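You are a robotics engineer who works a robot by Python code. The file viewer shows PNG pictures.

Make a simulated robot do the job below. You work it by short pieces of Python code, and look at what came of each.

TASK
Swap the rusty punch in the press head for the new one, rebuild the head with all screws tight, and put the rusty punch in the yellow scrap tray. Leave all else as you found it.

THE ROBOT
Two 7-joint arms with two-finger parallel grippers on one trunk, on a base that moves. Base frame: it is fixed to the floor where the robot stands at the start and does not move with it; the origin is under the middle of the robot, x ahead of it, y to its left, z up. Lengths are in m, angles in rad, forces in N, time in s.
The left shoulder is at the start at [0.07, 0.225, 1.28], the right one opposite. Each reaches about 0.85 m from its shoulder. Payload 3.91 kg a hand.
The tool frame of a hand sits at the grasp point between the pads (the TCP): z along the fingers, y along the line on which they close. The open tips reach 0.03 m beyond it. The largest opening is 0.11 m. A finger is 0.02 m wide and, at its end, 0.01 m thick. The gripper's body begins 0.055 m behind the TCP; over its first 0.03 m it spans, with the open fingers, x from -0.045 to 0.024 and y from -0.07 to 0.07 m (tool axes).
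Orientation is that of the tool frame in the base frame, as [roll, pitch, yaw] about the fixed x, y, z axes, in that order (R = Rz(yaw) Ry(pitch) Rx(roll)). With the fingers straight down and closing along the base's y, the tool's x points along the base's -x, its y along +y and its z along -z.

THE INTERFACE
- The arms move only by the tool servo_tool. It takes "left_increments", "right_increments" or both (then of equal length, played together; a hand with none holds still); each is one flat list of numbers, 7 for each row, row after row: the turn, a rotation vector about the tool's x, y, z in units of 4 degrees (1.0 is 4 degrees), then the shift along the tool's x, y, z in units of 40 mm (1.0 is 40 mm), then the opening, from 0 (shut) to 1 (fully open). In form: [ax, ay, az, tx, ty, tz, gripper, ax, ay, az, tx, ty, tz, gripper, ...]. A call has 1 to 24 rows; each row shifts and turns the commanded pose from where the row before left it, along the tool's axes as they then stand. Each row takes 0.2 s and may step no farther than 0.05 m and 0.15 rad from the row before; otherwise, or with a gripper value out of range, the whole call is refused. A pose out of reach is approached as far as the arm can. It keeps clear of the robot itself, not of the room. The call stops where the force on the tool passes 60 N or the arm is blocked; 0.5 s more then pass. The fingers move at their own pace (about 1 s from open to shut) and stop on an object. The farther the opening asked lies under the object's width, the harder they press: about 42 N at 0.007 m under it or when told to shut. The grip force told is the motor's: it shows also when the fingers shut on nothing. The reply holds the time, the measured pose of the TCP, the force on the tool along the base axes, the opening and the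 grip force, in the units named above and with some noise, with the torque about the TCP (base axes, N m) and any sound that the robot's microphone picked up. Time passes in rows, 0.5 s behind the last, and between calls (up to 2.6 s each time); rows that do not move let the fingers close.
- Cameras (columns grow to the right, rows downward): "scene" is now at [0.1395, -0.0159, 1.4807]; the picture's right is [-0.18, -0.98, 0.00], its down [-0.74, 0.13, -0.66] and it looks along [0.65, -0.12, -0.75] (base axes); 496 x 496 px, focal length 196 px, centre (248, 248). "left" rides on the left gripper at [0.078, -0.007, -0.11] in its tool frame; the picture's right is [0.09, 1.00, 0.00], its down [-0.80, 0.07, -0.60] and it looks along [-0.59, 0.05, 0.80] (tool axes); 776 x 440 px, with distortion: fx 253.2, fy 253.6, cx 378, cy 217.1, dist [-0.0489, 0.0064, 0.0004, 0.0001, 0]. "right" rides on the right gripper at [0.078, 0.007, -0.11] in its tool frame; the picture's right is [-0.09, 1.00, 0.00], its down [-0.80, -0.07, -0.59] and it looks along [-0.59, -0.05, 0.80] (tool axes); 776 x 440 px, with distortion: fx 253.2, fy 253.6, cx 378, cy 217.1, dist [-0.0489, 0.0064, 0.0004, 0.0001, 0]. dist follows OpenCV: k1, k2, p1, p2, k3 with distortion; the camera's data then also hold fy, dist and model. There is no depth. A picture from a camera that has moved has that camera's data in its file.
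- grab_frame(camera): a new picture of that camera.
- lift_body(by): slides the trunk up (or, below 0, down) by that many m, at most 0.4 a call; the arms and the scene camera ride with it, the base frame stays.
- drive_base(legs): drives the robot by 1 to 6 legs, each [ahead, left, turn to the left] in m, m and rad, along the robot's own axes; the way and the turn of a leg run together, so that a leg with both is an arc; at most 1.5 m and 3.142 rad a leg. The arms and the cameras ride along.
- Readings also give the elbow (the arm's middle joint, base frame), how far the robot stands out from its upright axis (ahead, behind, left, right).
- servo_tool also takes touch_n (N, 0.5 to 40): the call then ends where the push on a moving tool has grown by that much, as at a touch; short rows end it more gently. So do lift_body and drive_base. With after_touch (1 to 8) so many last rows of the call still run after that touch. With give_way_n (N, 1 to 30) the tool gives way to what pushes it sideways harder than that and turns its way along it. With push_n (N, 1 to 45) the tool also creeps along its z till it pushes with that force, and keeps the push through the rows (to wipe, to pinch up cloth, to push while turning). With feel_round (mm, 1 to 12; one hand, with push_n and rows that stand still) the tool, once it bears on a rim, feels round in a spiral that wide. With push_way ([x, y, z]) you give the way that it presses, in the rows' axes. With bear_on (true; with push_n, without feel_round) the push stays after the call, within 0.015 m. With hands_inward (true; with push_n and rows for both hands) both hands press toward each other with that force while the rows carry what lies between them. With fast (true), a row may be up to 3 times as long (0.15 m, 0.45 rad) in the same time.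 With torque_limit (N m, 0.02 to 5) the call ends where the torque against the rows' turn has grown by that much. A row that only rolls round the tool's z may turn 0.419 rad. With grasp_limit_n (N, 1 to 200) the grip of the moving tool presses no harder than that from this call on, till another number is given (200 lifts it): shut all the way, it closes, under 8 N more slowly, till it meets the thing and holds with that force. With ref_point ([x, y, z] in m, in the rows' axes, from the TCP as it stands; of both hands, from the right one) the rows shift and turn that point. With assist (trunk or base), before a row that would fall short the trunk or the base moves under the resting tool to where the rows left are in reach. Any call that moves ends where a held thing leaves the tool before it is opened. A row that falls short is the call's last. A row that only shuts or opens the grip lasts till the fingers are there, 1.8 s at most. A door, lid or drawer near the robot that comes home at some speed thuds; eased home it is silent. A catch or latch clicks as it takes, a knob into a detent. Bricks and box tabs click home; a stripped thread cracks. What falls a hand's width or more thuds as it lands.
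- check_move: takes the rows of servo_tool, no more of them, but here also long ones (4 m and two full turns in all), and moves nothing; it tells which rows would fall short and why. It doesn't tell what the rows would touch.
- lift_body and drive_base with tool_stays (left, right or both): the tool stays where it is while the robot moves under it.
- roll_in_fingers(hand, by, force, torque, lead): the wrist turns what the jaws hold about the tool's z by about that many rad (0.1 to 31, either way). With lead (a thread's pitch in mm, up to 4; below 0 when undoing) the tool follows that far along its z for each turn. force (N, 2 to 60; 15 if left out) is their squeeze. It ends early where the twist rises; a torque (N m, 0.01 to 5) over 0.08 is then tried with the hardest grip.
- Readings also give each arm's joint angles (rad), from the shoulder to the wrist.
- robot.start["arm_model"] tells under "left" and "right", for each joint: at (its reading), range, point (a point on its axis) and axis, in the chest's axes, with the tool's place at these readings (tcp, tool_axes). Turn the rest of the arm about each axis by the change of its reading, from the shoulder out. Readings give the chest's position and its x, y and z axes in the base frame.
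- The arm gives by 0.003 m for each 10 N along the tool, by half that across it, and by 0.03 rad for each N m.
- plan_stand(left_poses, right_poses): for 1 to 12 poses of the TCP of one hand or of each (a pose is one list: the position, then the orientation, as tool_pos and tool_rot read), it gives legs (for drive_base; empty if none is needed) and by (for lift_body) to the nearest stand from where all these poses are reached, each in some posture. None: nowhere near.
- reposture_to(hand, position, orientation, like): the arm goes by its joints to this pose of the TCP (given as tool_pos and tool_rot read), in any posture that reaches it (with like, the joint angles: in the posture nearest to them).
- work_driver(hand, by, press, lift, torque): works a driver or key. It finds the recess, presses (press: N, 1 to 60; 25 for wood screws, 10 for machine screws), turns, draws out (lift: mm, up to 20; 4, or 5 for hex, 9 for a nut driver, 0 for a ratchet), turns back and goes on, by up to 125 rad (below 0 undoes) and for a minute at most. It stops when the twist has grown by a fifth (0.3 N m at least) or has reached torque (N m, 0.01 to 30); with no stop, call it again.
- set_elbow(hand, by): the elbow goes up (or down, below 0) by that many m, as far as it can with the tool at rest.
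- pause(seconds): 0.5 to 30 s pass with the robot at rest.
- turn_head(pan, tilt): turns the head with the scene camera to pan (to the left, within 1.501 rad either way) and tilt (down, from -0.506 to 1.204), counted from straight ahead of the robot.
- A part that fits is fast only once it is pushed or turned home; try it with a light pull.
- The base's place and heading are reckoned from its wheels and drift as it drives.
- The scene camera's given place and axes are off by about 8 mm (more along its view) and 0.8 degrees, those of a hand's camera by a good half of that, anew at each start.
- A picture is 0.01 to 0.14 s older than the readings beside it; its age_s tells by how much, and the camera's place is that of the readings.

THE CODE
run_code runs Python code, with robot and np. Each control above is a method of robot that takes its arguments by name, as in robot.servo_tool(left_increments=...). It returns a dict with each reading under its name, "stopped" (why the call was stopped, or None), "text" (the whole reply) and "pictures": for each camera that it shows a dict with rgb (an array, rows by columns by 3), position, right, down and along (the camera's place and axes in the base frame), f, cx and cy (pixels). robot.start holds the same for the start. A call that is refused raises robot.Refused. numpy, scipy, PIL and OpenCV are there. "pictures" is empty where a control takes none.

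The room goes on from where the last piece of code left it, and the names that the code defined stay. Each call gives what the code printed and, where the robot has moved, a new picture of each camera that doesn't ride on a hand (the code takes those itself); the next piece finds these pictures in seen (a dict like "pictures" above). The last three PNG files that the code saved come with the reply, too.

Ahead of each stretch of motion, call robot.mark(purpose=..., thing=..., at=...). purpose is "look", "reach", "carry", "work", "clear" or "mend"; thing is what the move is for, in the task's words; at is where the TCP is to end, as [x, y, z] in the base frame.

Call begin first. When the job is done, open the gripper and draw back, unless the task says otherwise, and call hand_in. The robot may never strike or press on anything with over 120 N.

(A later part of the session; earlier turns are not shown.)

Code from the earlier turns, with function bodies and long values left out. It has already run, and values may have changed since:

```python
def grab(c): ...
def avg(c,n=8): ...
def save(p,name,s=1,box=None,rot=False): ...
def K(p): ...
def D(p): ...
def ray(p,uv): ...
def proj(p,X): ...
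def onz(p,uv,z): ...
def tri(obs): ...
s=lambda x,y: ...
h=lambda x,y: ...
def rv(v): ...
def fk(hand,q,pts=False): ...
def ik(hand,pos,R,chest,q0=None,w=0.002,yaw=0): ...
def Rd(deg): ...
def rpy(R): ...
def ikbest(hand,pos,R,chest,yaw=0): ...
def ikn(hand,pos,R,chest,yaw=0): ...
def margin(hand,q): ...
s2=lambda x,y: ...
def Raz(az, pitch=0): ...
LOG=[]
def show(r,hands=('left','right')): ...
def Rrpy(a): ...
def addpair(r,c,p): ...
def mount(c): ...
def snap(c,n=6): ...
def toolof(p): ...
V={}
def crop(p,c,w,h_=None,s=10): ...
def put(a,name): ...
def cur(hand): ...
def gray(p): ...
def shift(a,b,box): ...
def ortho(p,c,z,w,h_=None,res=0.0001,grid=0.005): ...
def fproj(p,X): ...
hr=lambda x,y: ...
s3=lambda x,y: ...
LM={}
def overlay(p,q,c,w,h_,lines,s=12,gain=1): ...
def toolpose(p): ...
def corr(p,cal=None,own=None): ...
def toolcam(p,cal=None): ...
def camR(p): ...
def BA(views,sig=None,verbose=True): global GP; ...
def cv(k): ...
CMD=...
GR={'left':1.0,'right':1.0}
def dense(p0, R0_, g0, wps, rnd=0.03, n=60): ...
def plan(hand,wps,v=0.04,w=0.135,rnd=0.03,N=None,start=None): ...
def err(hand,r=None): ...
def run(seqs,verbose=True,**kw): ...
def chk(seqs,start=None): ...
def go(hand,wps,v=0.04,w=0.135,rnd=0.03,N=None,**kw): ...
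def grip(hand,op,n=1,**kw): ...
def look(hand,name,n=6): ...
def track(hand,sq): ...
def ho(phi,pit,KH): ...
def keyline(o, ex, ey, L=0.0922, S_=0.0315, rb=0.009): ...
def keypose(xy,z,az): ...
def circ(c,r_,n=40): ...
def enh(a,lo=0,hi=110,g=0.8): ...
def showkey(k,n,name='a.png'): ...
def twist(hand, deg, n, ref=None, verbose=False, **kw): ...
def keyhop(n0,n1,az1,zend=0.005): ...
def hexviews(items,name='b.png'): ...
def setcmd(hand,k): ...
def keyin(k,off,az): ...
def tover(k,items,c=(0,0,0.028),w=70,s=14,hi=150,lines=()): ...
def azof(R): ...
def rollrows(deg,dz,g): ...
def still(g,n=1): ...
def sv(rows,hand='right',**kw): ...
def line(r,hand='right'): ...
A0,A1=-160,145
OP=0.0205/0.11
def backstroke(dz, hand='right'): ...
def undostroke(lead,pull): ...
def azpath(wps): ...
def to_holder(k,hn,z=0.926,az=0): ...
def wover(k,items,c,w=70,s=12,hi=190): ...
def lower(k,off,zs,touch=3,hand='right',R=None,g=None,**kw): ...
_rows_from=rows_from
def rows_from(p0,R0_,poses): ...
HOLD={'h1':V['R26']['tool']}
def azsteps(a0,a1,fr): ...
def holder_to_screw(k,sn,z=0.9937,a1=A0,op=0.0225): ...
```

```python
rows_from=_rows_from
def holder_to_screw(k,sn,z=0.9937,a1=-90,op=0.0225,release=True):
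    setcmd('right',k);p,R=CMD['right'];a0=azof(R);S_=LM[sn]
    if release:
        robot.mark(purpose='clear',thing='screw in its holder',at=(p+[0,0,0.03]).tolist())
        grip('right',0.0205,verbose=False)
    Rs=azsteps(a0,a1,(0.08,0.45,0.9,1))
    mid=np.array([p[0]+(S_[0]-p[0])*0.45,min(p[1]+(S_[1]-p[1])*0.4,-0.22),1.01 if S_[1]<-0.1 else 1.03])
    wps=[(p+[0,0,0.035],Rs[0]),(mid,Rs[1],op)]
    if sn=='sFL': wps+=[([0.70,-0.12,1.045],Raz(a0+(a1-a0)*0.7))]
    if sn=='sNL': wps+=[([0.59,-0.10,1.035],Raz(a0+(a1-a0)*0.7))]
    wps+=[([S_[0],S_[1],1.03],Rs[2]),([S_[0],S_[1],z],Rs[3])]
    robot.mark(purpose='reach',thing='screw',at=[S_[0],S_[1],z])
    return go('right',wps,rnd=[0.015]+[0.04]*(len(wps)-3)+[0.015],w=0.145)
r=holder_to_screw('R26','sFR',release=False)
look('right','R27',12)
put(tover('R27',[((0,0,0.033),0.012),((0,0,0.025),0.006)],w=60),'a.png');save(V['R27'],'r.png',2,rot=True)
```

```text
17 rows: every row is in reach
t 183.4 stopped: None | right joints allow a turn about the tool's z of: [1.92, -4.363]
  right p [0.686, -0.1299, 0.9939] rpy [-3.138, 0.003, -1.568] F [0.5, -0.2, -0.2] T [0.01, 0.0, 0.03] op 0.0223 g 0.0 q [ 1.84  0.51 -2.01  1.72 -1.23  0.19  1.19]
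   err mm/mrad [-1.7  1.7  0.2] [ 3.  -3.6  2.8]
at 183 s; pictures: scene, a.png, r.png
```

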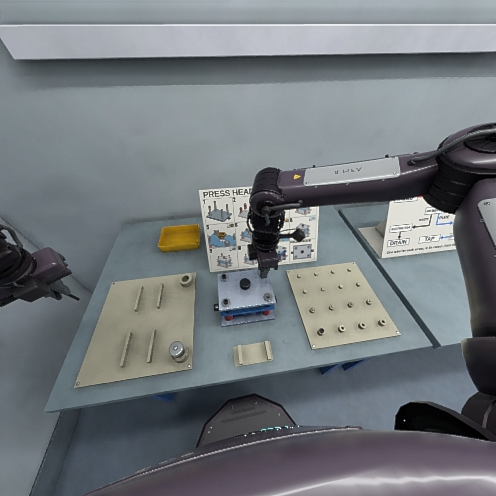

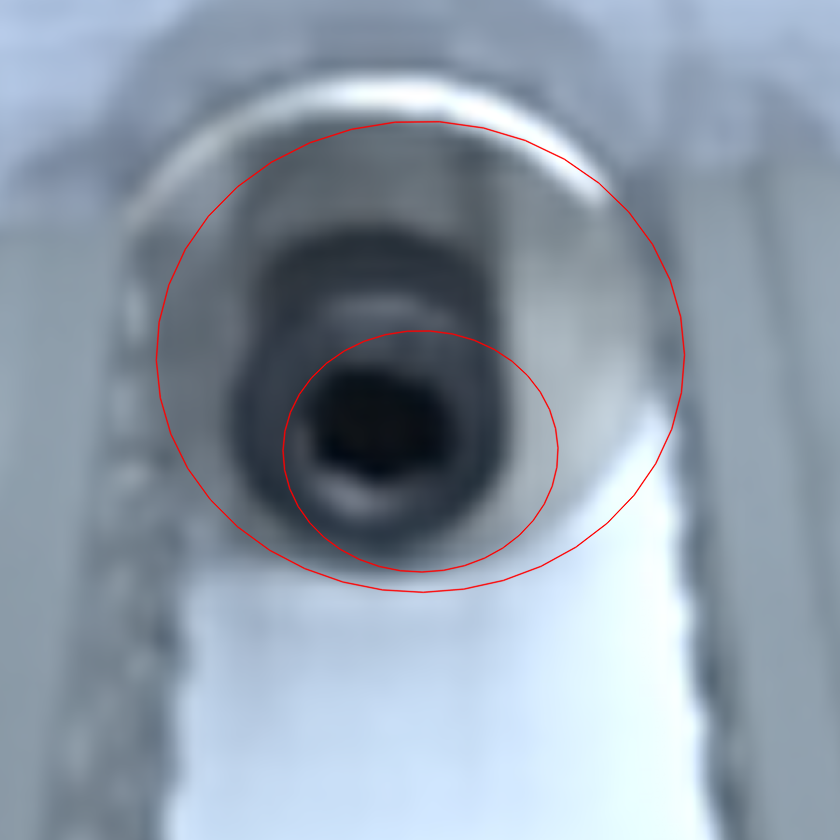

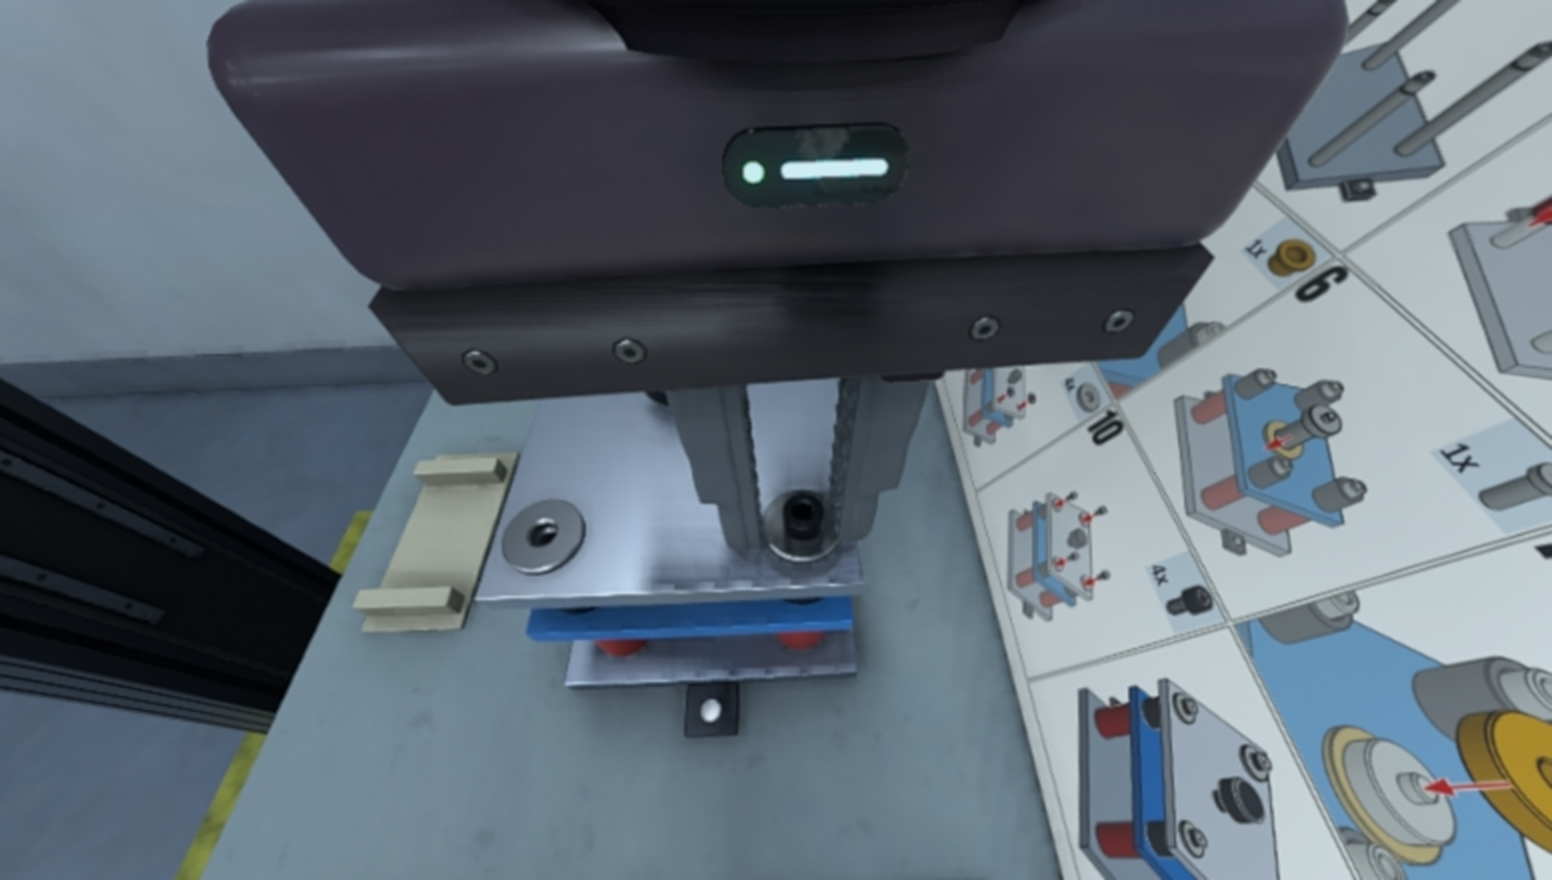

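```python
A0,A1=-166,154
def unscrew(k,off,nmax=7):
    setcmd('right',k);p,R=CMD['right'];a=azof(R)
    robot.mark(purpose='work',thing='screw',at=p.tolist())
    first=rows_from(p,R,[(p+R@[off[0],off[1],off[2] if len(off)>2 else 0],Raz(a),OP)])+rollrows(A0-a,0,OP)
    pull=0
    for i in range(nmax):
        rows=first if i==0 else ([0,0,0,0,0,pull/0.04,OP] if pull else [])+still(OP)+rollrows(A0-A1,0,OP)
        r=sv(rows)
        if r['stopped']: line(r);return False
        pull=0.0015 if i>=3 else 0
        r=sv(still(0)+rollrows(A1-A0,0.00105,0)+([0,0,0,0,0,-pull/0.04,0]+still(0,3) if pull else []),grasp_limit_n=20);line(r)
        if r['stopped'] or not 0.010<r['right_opening']<0.0135: return False
        if pull and r['right_force'][2]>-1.5: return True
    return False
free=unscrew('R27',(0.001,-0.0021,0.0003));print(free)
look('right','R28',12)
put(tover('R28',[((0,0,0.039),0.012),((0,0,0.025),0.006)],w=60),'a.png')
```

```text
t 189.8 az 154 [0.6892, -0.1306, 0.9959] F [-0.9, 1.6, 0.6] T [0.06, 0.04, 0.02] op 0.0109 18.3  []
t 198.7 az 154 [0.6872, -0.1308, 0.9975] F [-2.2, 2.3, 1.7] T [0.0, 0.14, -0.01] op 0.011 19.6  []
t 207.7 az 154 [0.6887, -0.1311, 0.9983] F [-0.4, 2.6, 0.2] T [0.09, -0.01, -0.03] op 0.012 17.7  []
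t 216.7 az 154 [0.6873, -0.1318, 0.9999] F [0.1, 0.2, -2.8] T [0.06, -0.01, 0.03] op 0.0122 18.9  []
t 225.5 az 154 [0.6876, -0.1304, 1.0005] F [1.2, 2.6, -1.2] T [0.1, -0.02, 0.04] op 0.0108 17.3  []
True
at 226 s; pictures: scene, a.png
```

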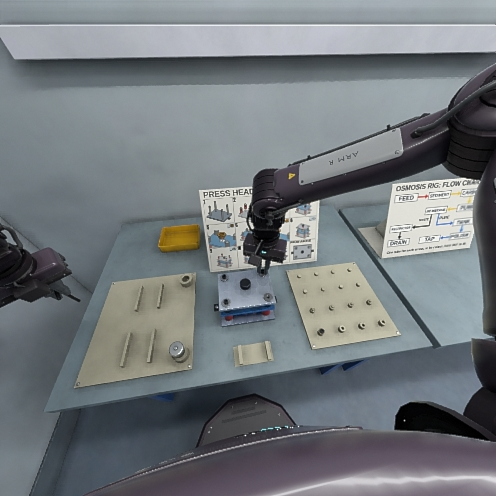

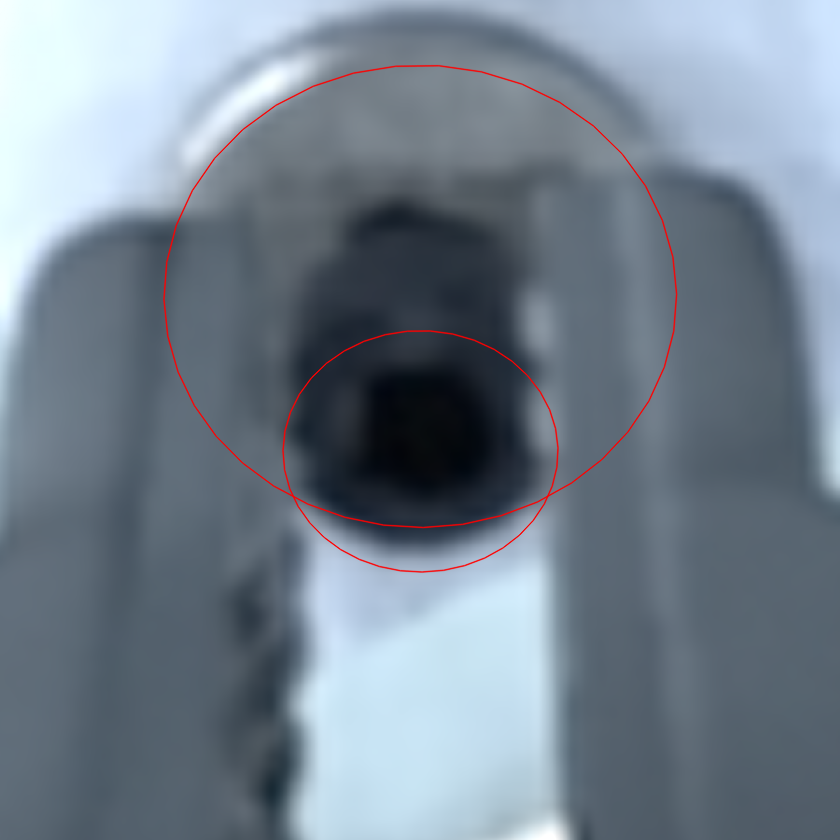

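```python
r=sv([0,0,0,0,0,-0.025,0]*2+still(0,3));line(r)
look('right','R29',12);print(V['R28']['tool'][0],V['R29']['tool'][0])
put(np.hstack([tover(k,[((0,0,0.039),0.012),((0,0,0.025),0.006)],w=60) for k in ('R28','R29')]),'a.png')
```

```text
t 226.6 az 154 [0.6874, -0.1305, 1.0005] F [1.5, 3.2, -4.8] T [0.09, -0.03, 0.01] op 0.0108 17.4  []
[ 0.6876 -0.1305  1.0007] [ 0.6878 -0.1305  1.0004]
at 227 s; pictures: scene, a.png
```

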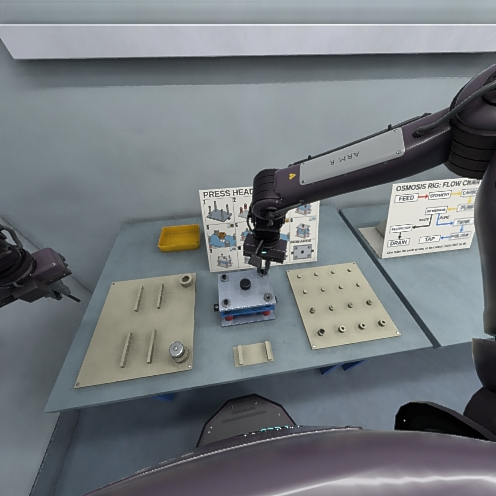

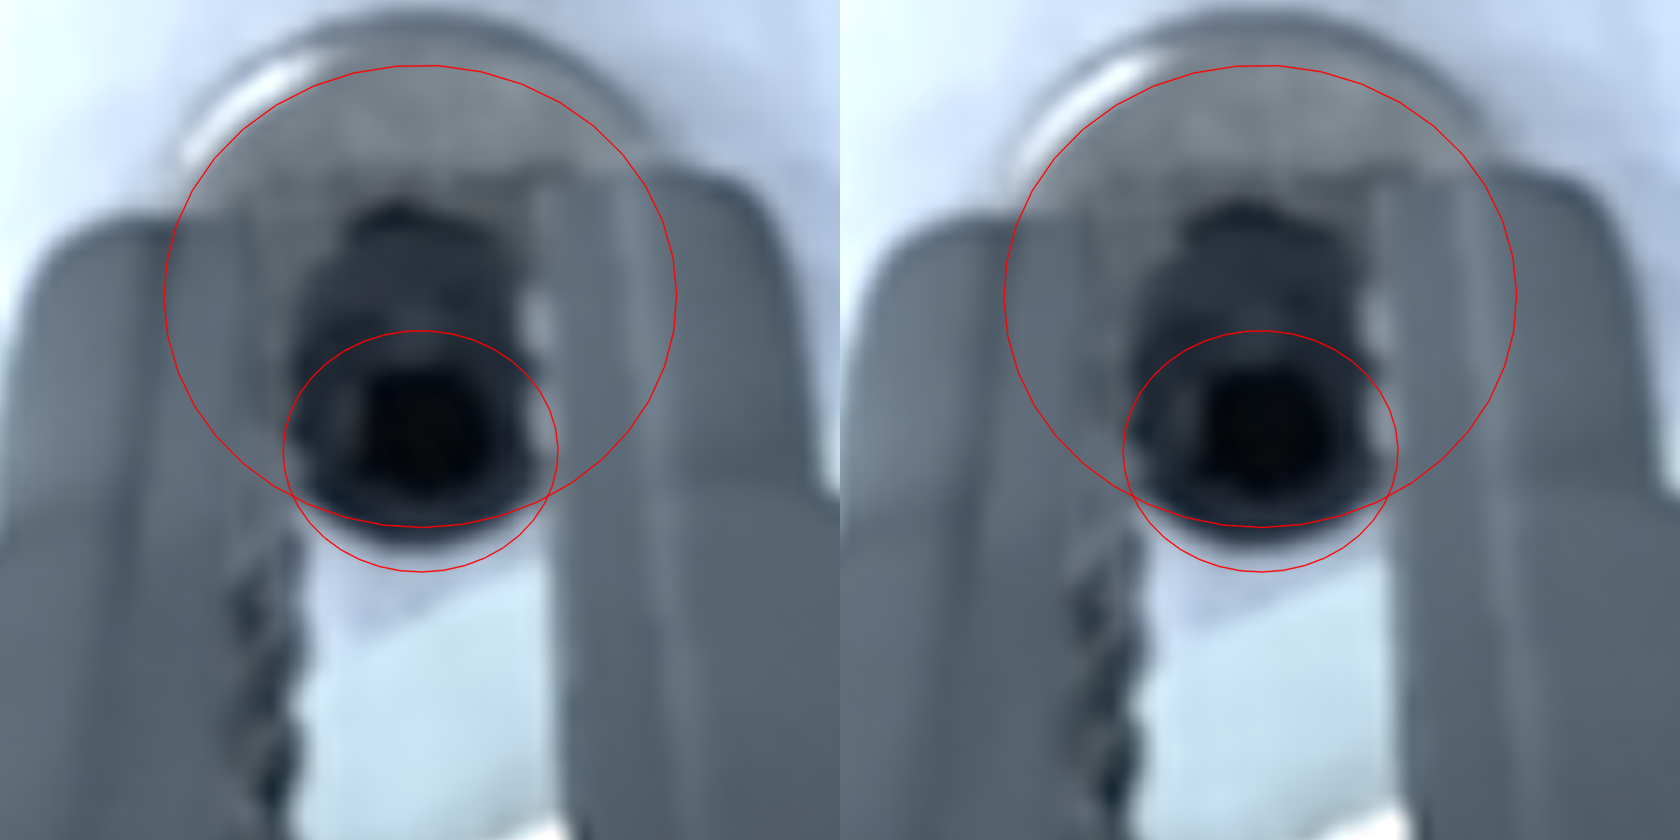

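```python
p,R=CMD['right'];d=R.T@np.array([0.0002,0.0004,-0.0045])/0.04
r=sv([0,0,0,0,0,0.04,0]+still(OP)+[0,0,0,float(d[0]),float(d[1]),float(d[2])-0.04,OP]+rollrows(-260,0,OP));line(r)
r=sv(still(0)+rollrows(260,0.0009,0)+[0,0,0,0,0,-0.0025/0.04,0]+still(0,3),grasp_limit_n=20);line(r)
look('right','R30',12);print(V['R30']['tool'][0])
put(np.hstack([tover(k,[((0,0,0.039),0.012),((0,0,0.025),0.006)],w=60) for k in ('R30',)]),'a.png')
```

```text
t 230.4 az -106 [0.6891, -0.1306, 0.9997] F [-0.5, -0.4, 0.2] T [-0.01, 0.02, 0.0] op 0.0208 0.0  []
t 235.1 az 154 [0.6876, -0.1317, 1.0036] F [0.4, 0.2, -1.3] T [0.0, 0.04, -0.02] op 0.0122 17.7  []
[ 0.6873 -0.1318  1.0033]
at 235 s; pictures: scene, a.png
```

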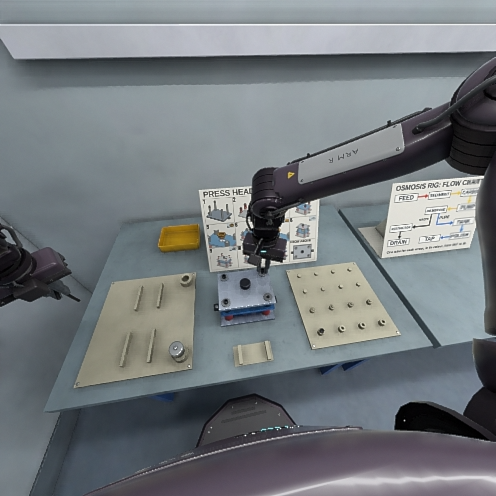

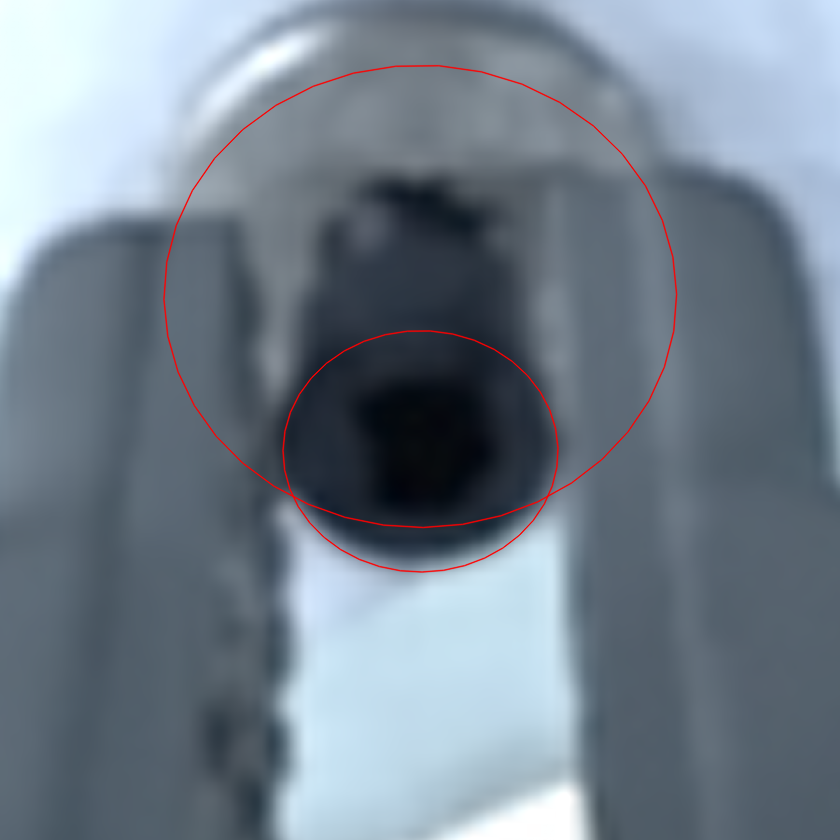

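```python
def to_holder(hn,z=0.921,az=30,via=None):
    r=sv([0,0,0,0,0,-0.1,0]*3,touch_n=4);line(r)
    if r['stopped']: return r
    p,R=CMD['right'];a0=azof(R);H=LM[hn]
    d=(H-p)[:2];ex=np.array([p[0]+d[0]*0.6,min(p[1]+d[1]*0.6,-0.225),1.005 if p[1]<-0.1 else 1.02])
    robot.mark(purpose='carry',thing='screw to its holder',at=[H[0],H[1],0.905])
    wps=[(p+[0,0,0.018],R)]+([(via,Raz(a0+(az-a0)*0.3))] if via is not None else [])+[(ex,Raz(a0+(az-a0)*0.6)),([H[0],H[1],z+0.035],Raz(az+(a0-az)*0.05)),([H[0],H[1],z],Raz(az))]
    return go('right',wps,rnd=[0.012]+[0.04]*(len(wps)-3)+[0.02],w=0.145)
def holderview(k,hn):
    look('right',k,12);t,R=V[k]['tool'];zt=t[2]-0.872
    put(tover(k,[((0,0,0.025),0.006),((0,0,0.045),0.003),((0,0,zt),0.00425),((0,0,zt),0.00875)],c=(0,0,0.04),s=14,w=60,hi=200),'a.png');print(t,(LM[hn]-t)@R)
r=to_holder('h2');holderview('R31','h2')
```

```text
t 236.1 az 154 [0.6878, -0.1317, 1.0146] F [-0.4, -0.3, -0.2] T [0.0, -0.07, -0.01] op 0.0122 17.7  []
18 rows: every row is in reach
t 241.0 stopped: None | right joints allow a turn about the tool's z of: [4.363, -1.571]
  right p [0.5079, -0.3389, 0.9217] rpy [3.14, 0.001, 0.52] F [0.2, 0.4, -0.1] T [0.02, 0.03, 0.01] op 0.0122 g 17.7 q [ 1.94  1.48 -2.34  2.25 -1.23 -0.22 -1.37]
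   err mm/mrad [1.  1.4 0.7] [-1.9  0.1 -3.6]
[ 0.5074 -0.3397  0.9216] [-0.0006  0.0002  0.0511]
at 241 s; pictures: scene, a.png
```

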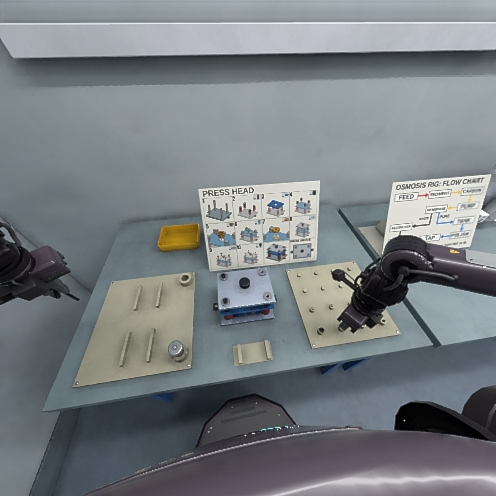

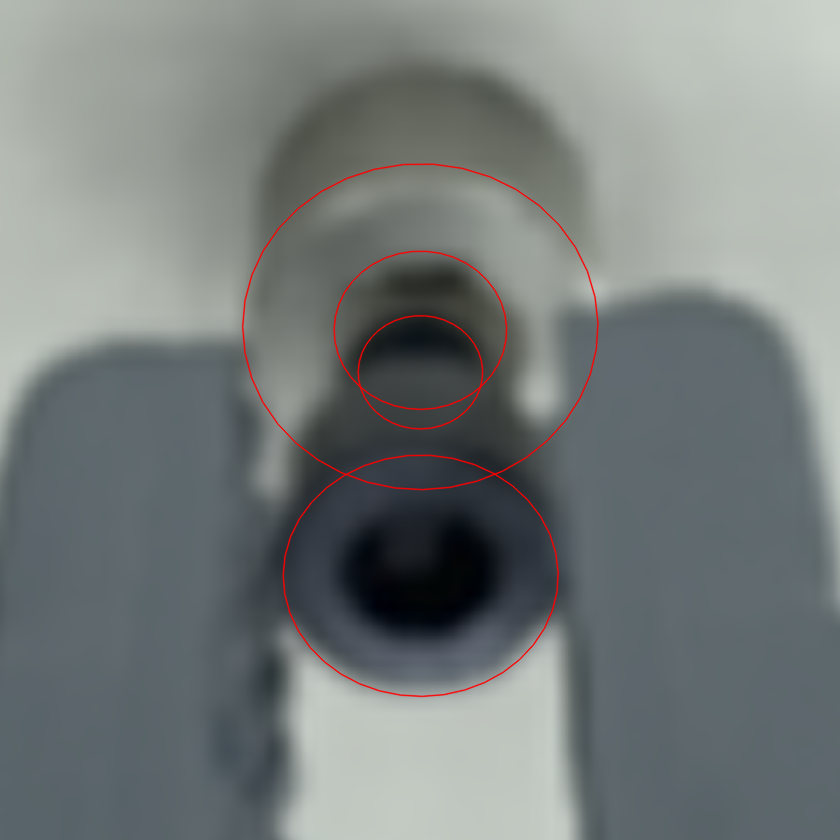

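```python
ZS=[0.919,0.916,0.913,0.9105,0.9085,0.9068,0.9053,0.9038,0.9023,0.9008]
r=lower('R31',(-0.001,0.0002),ZS)
look('right','R32',8);HOLD['h2']=V['R32']['tool'];print(HOLD['h2'][0])
a=tover('R32',[((0,0,0.025),0.006),((0,0,0.0335),0.00875)],c=(0,0,0.032),s=14,w=60)
if r['right_tool_pos'][2]<0.908:
    r=holder_to_screw('R32','sNL',z=0.993)
    look('right','R33',12)
    a=np.hstack([a,tover('R33',[((0,0,0.033),0.012),((0,0,0.025),0.006)],w=60)])
put(a,'a.png')
```

```text
t 243.1 az 30 [0.5062, -0.3403, 0.9069] F [0.4, 0.5, 0.1] T [0.01, 0.0, 0.01] op 0.0122 18.0 stopped in row 8 (right hand): the force on the tool changed by as much as was asked; the  []
[ 0.5053 -0.3398  0.9067]
17 rows: every row is in reach
t 248.5 stopped: None | right joints allow a turn about the tool's z of: [1.396, -4.887]
  right p [0.6089, -0.0073, 0.9938] rpy [3.137, 0.002, -1.568] F [0.6, 0.5, 0.3] T [0.0, 0.0, 0.0] op 0.0221 g 0.1 q [ 1.84  0.22 -1.92  1.82 -1.23  0.18  1.58]
   err mm/mrad [0.4 0.5 0.8] [2.  4.6 2.8]
at 248 s; pictures: scene, a.png
```

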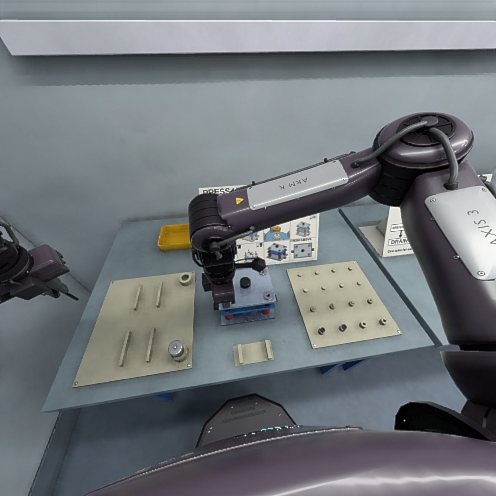

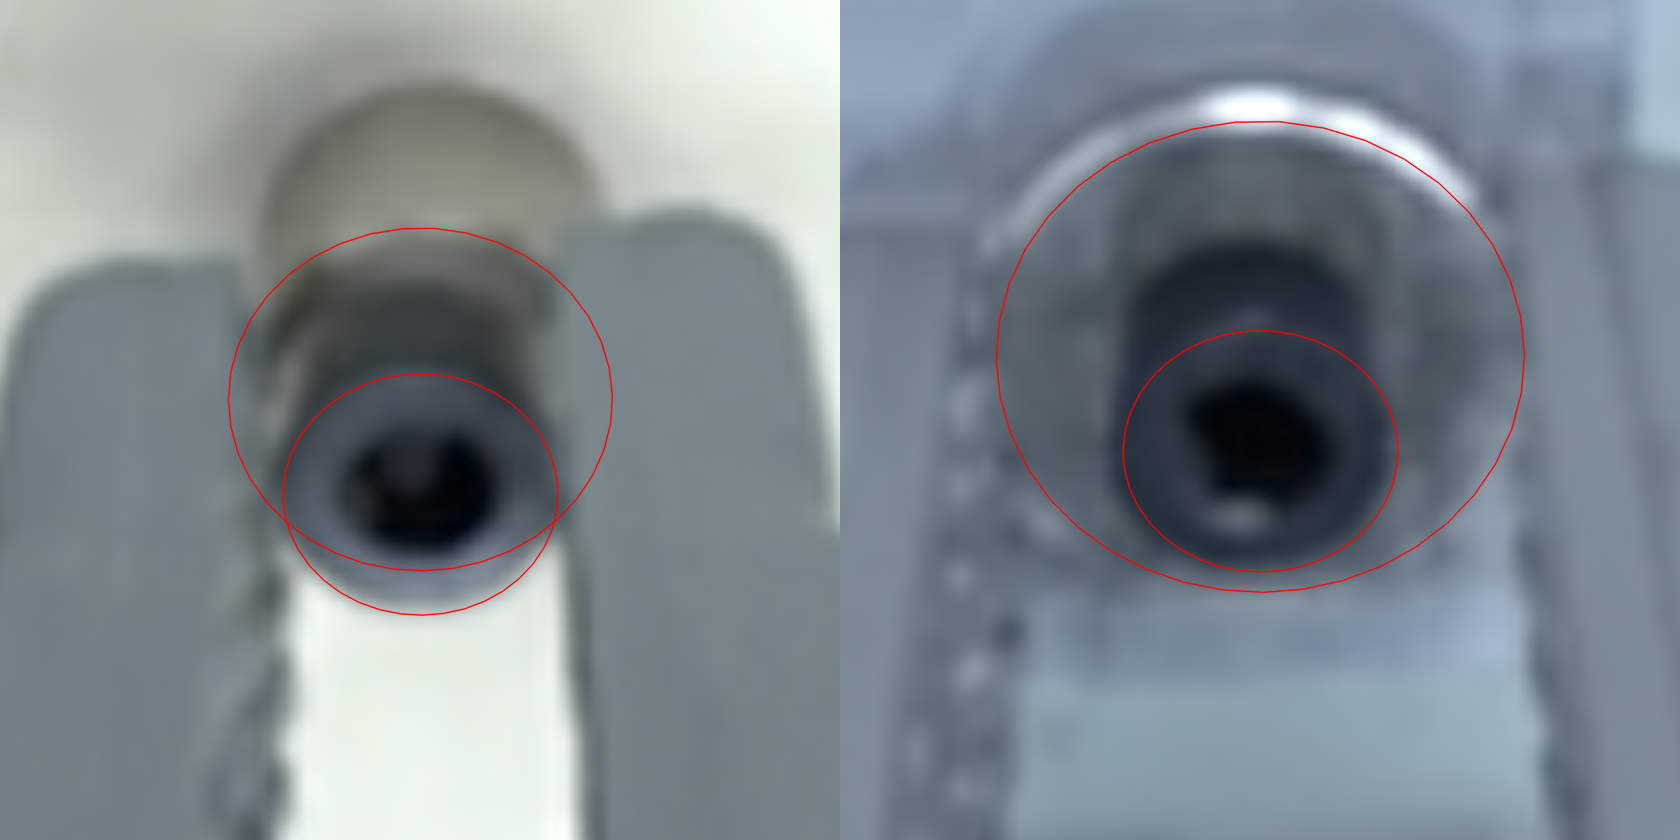

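```python
def unscrew(k,off,A0,A1,nmin=5,nmax=7):
    setcmd('right',k);p,R=CMD['right'];a=azof(R)
    robot.mark(purpose='work',thing='screw',at=p.tolist())
    first=rows_from(p,R,[(p+R@[off[0],off[1],off[2] if len(off)>2 else 0],Raz(a),OP)])+rollrows(A0-a,0,OP)
    pull=0;span=A1-A0
    for i in range(nmax):
        if i>=nmin: span=180
        rows=first if i==0 else ([0,0,0,0,0,pull/0.04,0] if pull else [])+still(OP)+rollrows(-span,0,OP)
        r=sv(rows)
        if r['stopped']: line(r);return False
        pull=0.0025 if i>=nmin-1 else 0
        r=sv(still(0)+rollrows(span,0.001*span/360,0)+([0,0,0,0,0,-pull/0.04,0]+still(0,3) if pull else []),grasp_limit_n=20);line(r)
        if r['stopped'] or not 0.010<r['right_opening']<0.0135: return False
        if pull and r['right_force'][2]>-2.0: return True
    return False
free=unscrew('R33',(0.0001,-0.00045,0.0005),-165,185);print(free)
look('right','R34',12);print(V['R34']['tool'][0])
put(tover('R34',[((0,0,0.041),0.012),((0,0,0.025),0.006)],w=60),'a.png')
```

```text
t 255.1 az -175 [0.6082, -0.0075, 0.9948] F [-1.9, 2.6, 0.4] T [0.09, 0.05, 0.0] op 0.0123 18.2  []
t 263.9 az -175 [0.6088, -0.0077, 0.9955] F [1.0, 1.7, -0.7] T [0.05, -0.02, -0.02] op 0.0124 18.3  []
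t 273.3 az -175 [0.6097, -0.0074, 0.9978] F [0.8, 2.0, -1.4] T [0.04, 0.02, -0.05] op 0.0118 19.7  []
t 282.4 az -175 [0.6083, -0.0084, 0.9997] F [-0.9, 1.9, 1.0] T [0.08, 0.04, -0.02] op 0.0108 17.5  []
t 291.9 az -175 [0.6089, -0.0079, 1.0034] F [-0.2, 0.5, 0.0] T [0.01, -0.01, 0.01] op 0.0105 19.1  []
True
[ 0.6094 -0.0084  1.0039]
at 292 s; pictures: scene, a.png
```

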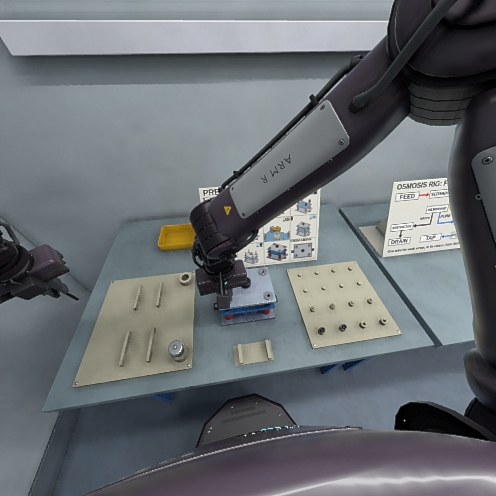

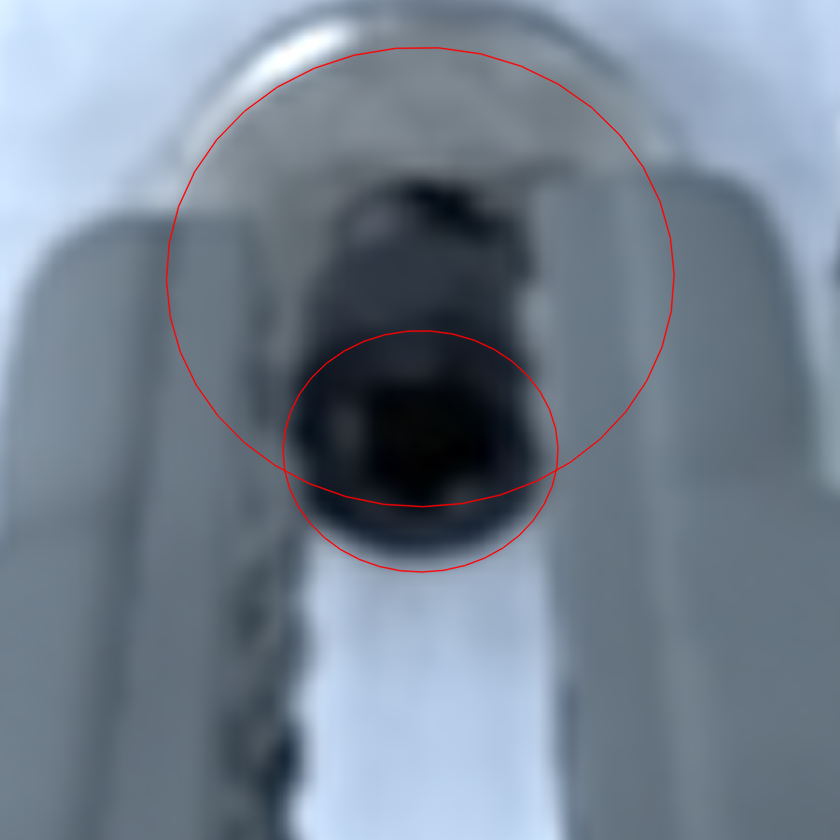

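```python
def azu(hand='right'):
    # azimuth of the camera side, unwrapped by the wrist's roll
    a=azof(CMD[hand][1]);j=np.degrees(LOG[-1][hand+'_joint angles'][6])*(-1 if hand=='right' else 1)
    return a+360*round((j-a)/360)
def to_holder(hn,z=0.922,az=30,via=None):
    r=sv([0,0,0,0,0,-0.1,0]*3,touch_n=4);line(r)
    if r['stopped']: return r
    p,R=CMD['right'];a0=azu();H=LM[hn]
    d=(H-p)[:2];ex=np.array([p[0]+d[0]*0.65,min(p[1]+d[1]*0.65,-0.225),1.005])
    robot.mark(purpose='carry',thing='screw to its holder',at=[H[0],H[1],0.905])
    wps=[(p+[0,0,0.02],Raz(a0-4))]+([(via,Raz(a0+(az-a0)*0.25))] if via is not None else [])+[(ex,Raz(a0+(az-a0)*0.62)),([H[0],H[1],z+0.035],Raz(az+(a0-az)*0.05)),([H[0],H[1],z],Raz(az))]
    return go('right',wps,rnd=[0.012]+[0.04]*(len(wps)-3)+[0.02],w=0.145)
print(azu())
r=to_holder('h3',via=(0.585,-0.11,1.04),az=40);holderview('R35','h3')
```

```text
184.84680202850734
t 293.0 az -175 [0.6085, -0.0085, 1.0153] F [0.2, 0.3, -0.4] T [0.0, -0.02, -0.01] op 0.0105 18.4  []
20 rows: every row is in reach
t 298.1 stopped: None | right joints allow a turn about the tool's z of: [4.712, -1.047]
  right p [0.5043, -0.405, 0.9218] rpy [-3.14, -0.004, 0.698] F [0.8, -0.1, -0.1] T [0.02, 0.01, 0.01] op 0.0105 g 18.8 q [ 1.87  1.67 -2.21  2.14 -1.29 -0.2  -1.83]
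   err mm/mrad [-0.6  0.3 -0.2] [ 3.8 -2.  -0.1]
[ 0.5042 -0.4051  0.9207] [0.0003 0.0007 0.0491]
at 298 s; pictures: scene, a.png
```

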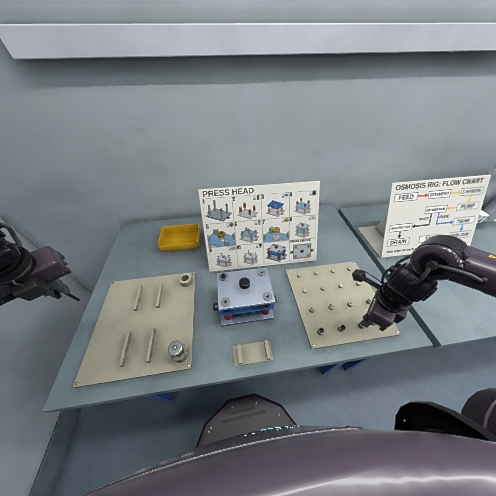

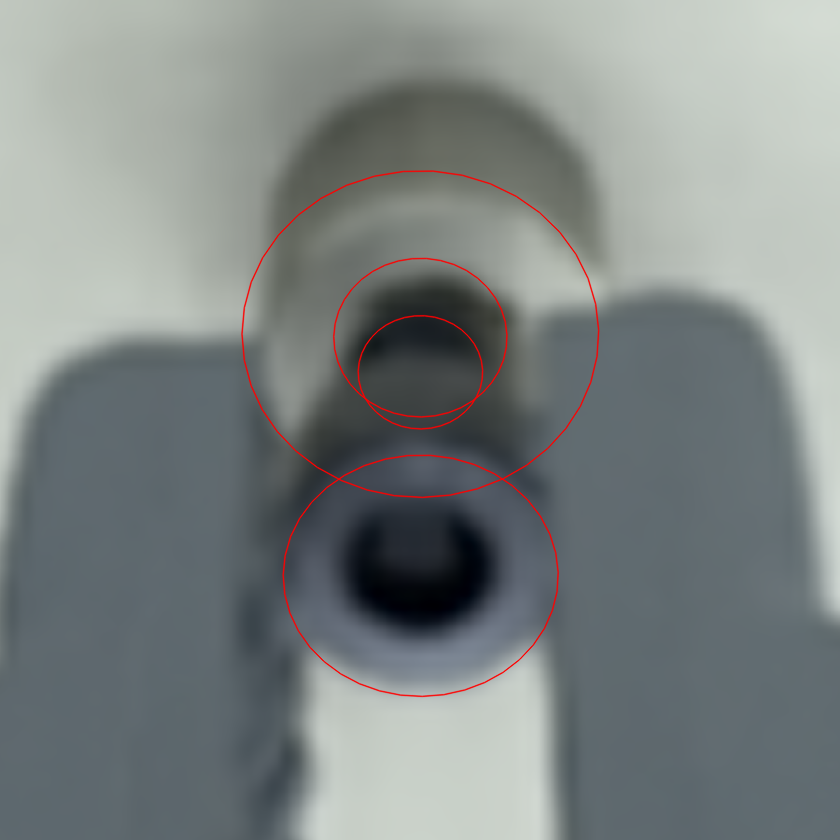

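```python
r=lower('R35',(-0.0011,0.0007),ZS)
look('right','R36',8);HOLD['h3']=V['R36']['tool'];print(HOLD['h3'][0])
a=tover('R36',[((0,0,0.025),0.006),((0,0,0.0335),0.00875)],c=(0,0,0.032),s=14,w=60)
if r['right_tool_pos'][2]<0.909:
    r=holder_to_screw('R36','sFL',z=0.993)
    look('right','R37',12)
    a=np.hstack([a,tover('R37',[((0,0,0.033),0.012),((0,0,0.025),0.006)],w=60)])
    save(V['R37'],'r.png',2,rot=True)
put(a,'a.png')
```

```text
t 300.3 az 40 [0.5055, -0.4051, 0.9069] F [0.3, 0.0, 0.1] T [0.02, -0.04, -0.04] op 0.0105 18.8 stopped in row 8 (right hand): the force on the tool changed by as much as was asked; the  []
[ 0.5053 -0.406   0.907 ]
18 rows: every row is in reach
t 305.2 stopped: None | right joints allow a turn about the tool's z of: [1.745, -4.712]
  right p [0.6915, -0.0105, 0.9918] rpy [-3.137, -0.01, -1.57] F [-0.3, -1.2, 1.7] T [-0.05, -0.05, -0.02] op 0.0228 g 0.2 q [ 1.82  0.13 -1.98  1.48 -1.22  0.26  1.35]
   err mm/mrad [-1.3  0.7 -1.2] [-10.   -4.6   0.8]
at 305 s; pictures: scene, r.png, a.png
```

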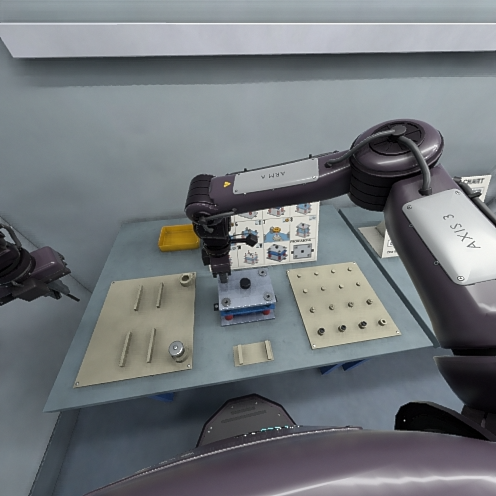

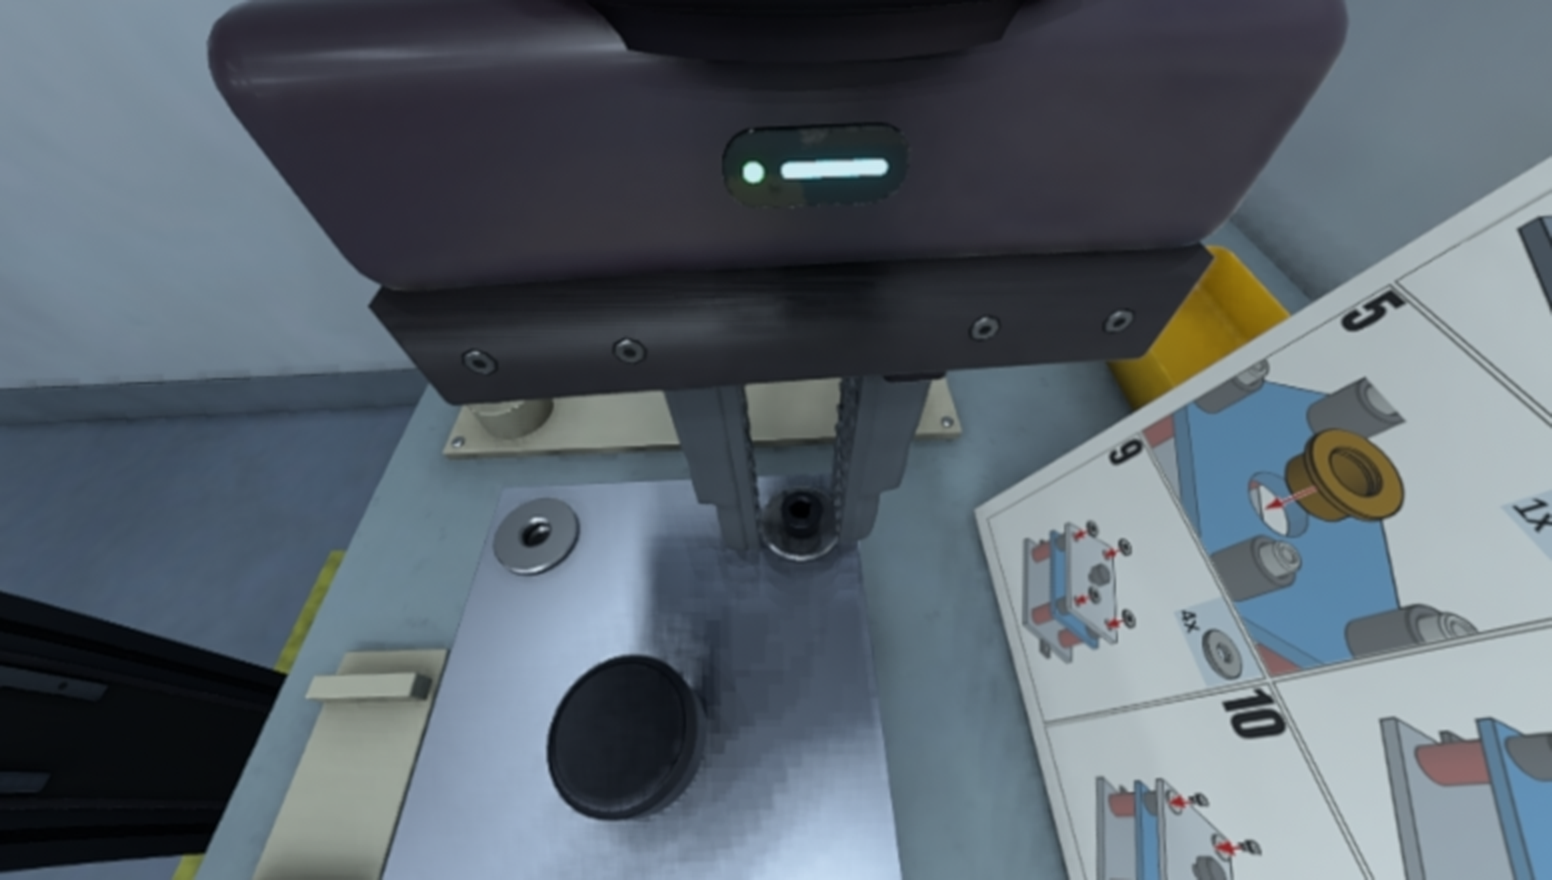

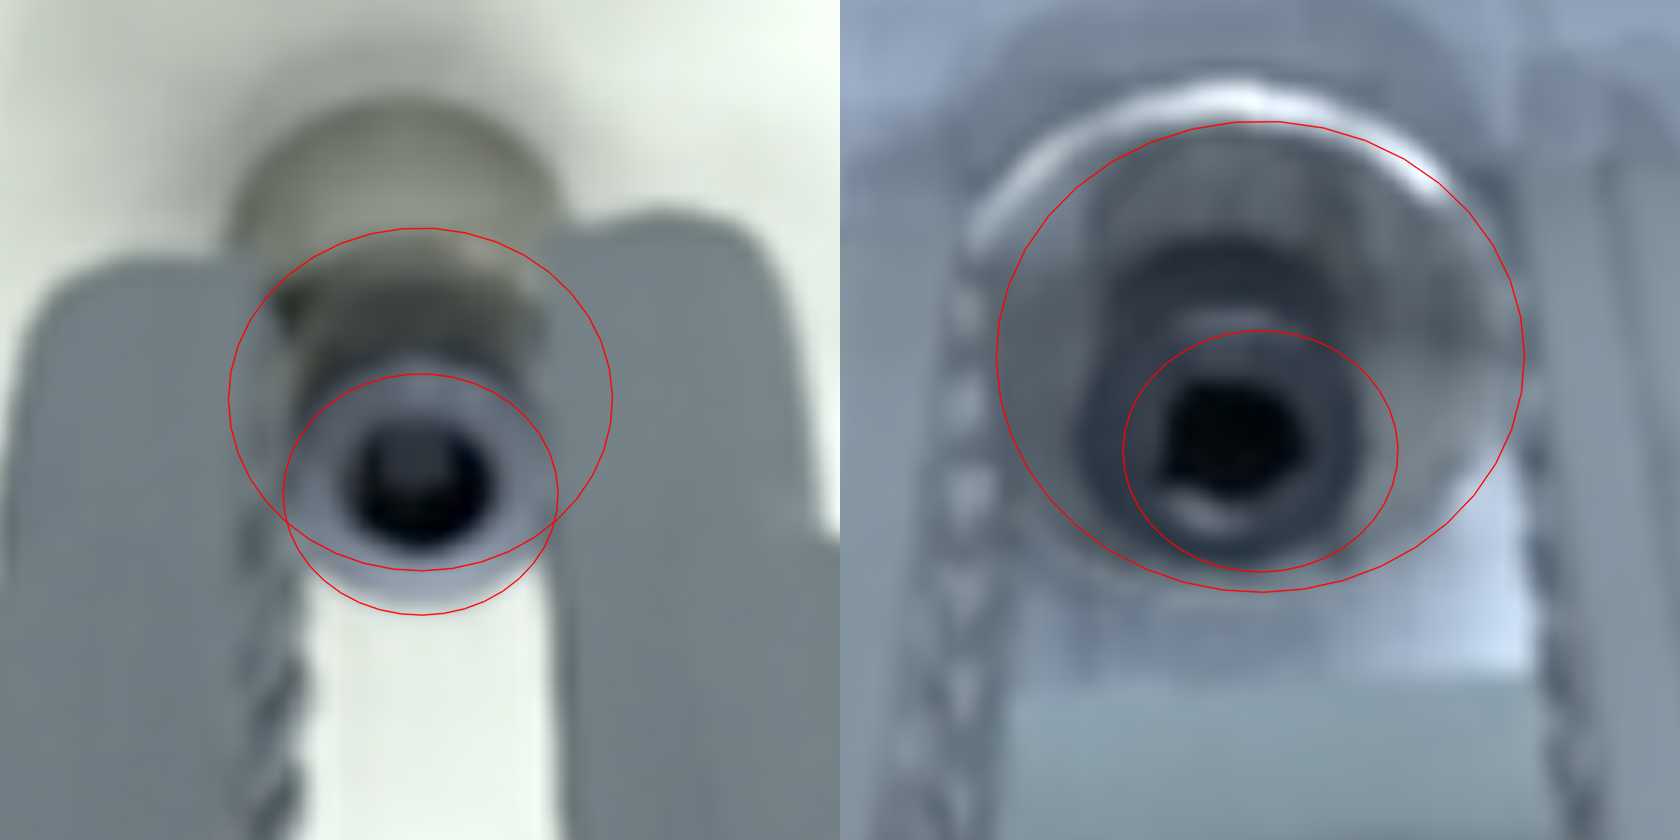

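```python
def unscrew(k,off,A0,A1,nmin=5,nmax=7,z0=0.9932):
    setcmd('right',k);p,R=CMD['right'];a=azof(R)
    robot.mark(purpose='work',thing='screw',at=p.tolist())
    first=rows_from(p,R,[(p+R@[off[0],off[1],off[2] if len(off)>2 else 0],Raz(a),OP)])+rollrows(A0-a,0,OP)
    pull=0;span=A1-A0;zt=z0;dz=0
    for i in range(nmax):
        if i>=nmin: span=180
        rows=first if i==0 else ([0,0,0,0,0,pull/0.04,0] if pull else [])+still(OP)+rollrows(-span,dz,OP)
        r=sv(rows)
        if r['stopped']: line(r);return False
        zb=r['right_tool_pos'][2]-zt
        pull=0.0025 if i>=nmin-1 else 0
        r=sv(still(0)+rollrows(span,0.001*span/360,0)+([0,0,0,0,0,-pull/0.04,0]+still(0,3) if pull else []),grasp_limit_n=20);line(r)
        zt+=0.001*span/360;dz=float(np.clip(-0.4*(zb+r['right_tool_pos'][2]-zt),-0.001,0.001))
        if r['stopped'] or not 0.010<r['right_opening']<0.0135: return False
        if pull and r['right_force'][2]>-2.0: return True
    return False
free=unscrew('R37',(0.0008,-0.0016,-0.0016),-178,174);print(free)
look('right','R38',12);print(V['R38']['tool'][0])
put(tover('R38',[((0,0,0.041),0.012),((0,0,0.025),0.006)],w=60),'a.png')
```

```text
t 312.3 az 174 [0.6934, -0.0111, 0.9927] F [-0.3, -1.0, -0.5] T [0.05, 0.01, 0.01] op 0.0121 16.9  []
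t 321.6 az 174 [0.6934, -0.0113, 0.9963] F [-0.1, -0.4, 0.2] T [0.03, -0.01, -0.03] op 0.0117 17.2  []
t 330.7 az 174 [0.693, -0.0106, 0.9977] F [-0.7, -0.3, 0.0] T [-0.04, 0.03, -0.02] op 0.0119 18.0  []
t 339.6 az 174 [0.6936, -0.011, 0.9977] F [-0.3, -1.2, 0.1] T [0.0, -0.01, 0.02] op 0.012 17.9  []
t 349.2 az 174 [0.6946, -0.0108, 1.0018] F [0.3, 0.1, -1.2] T [0.02, -0.01, -0.03] op 0.0122 20.6  []
True
[ 0.6941 -0.0116  1.0016]
at 349 s; pictures: scene, a.png
```

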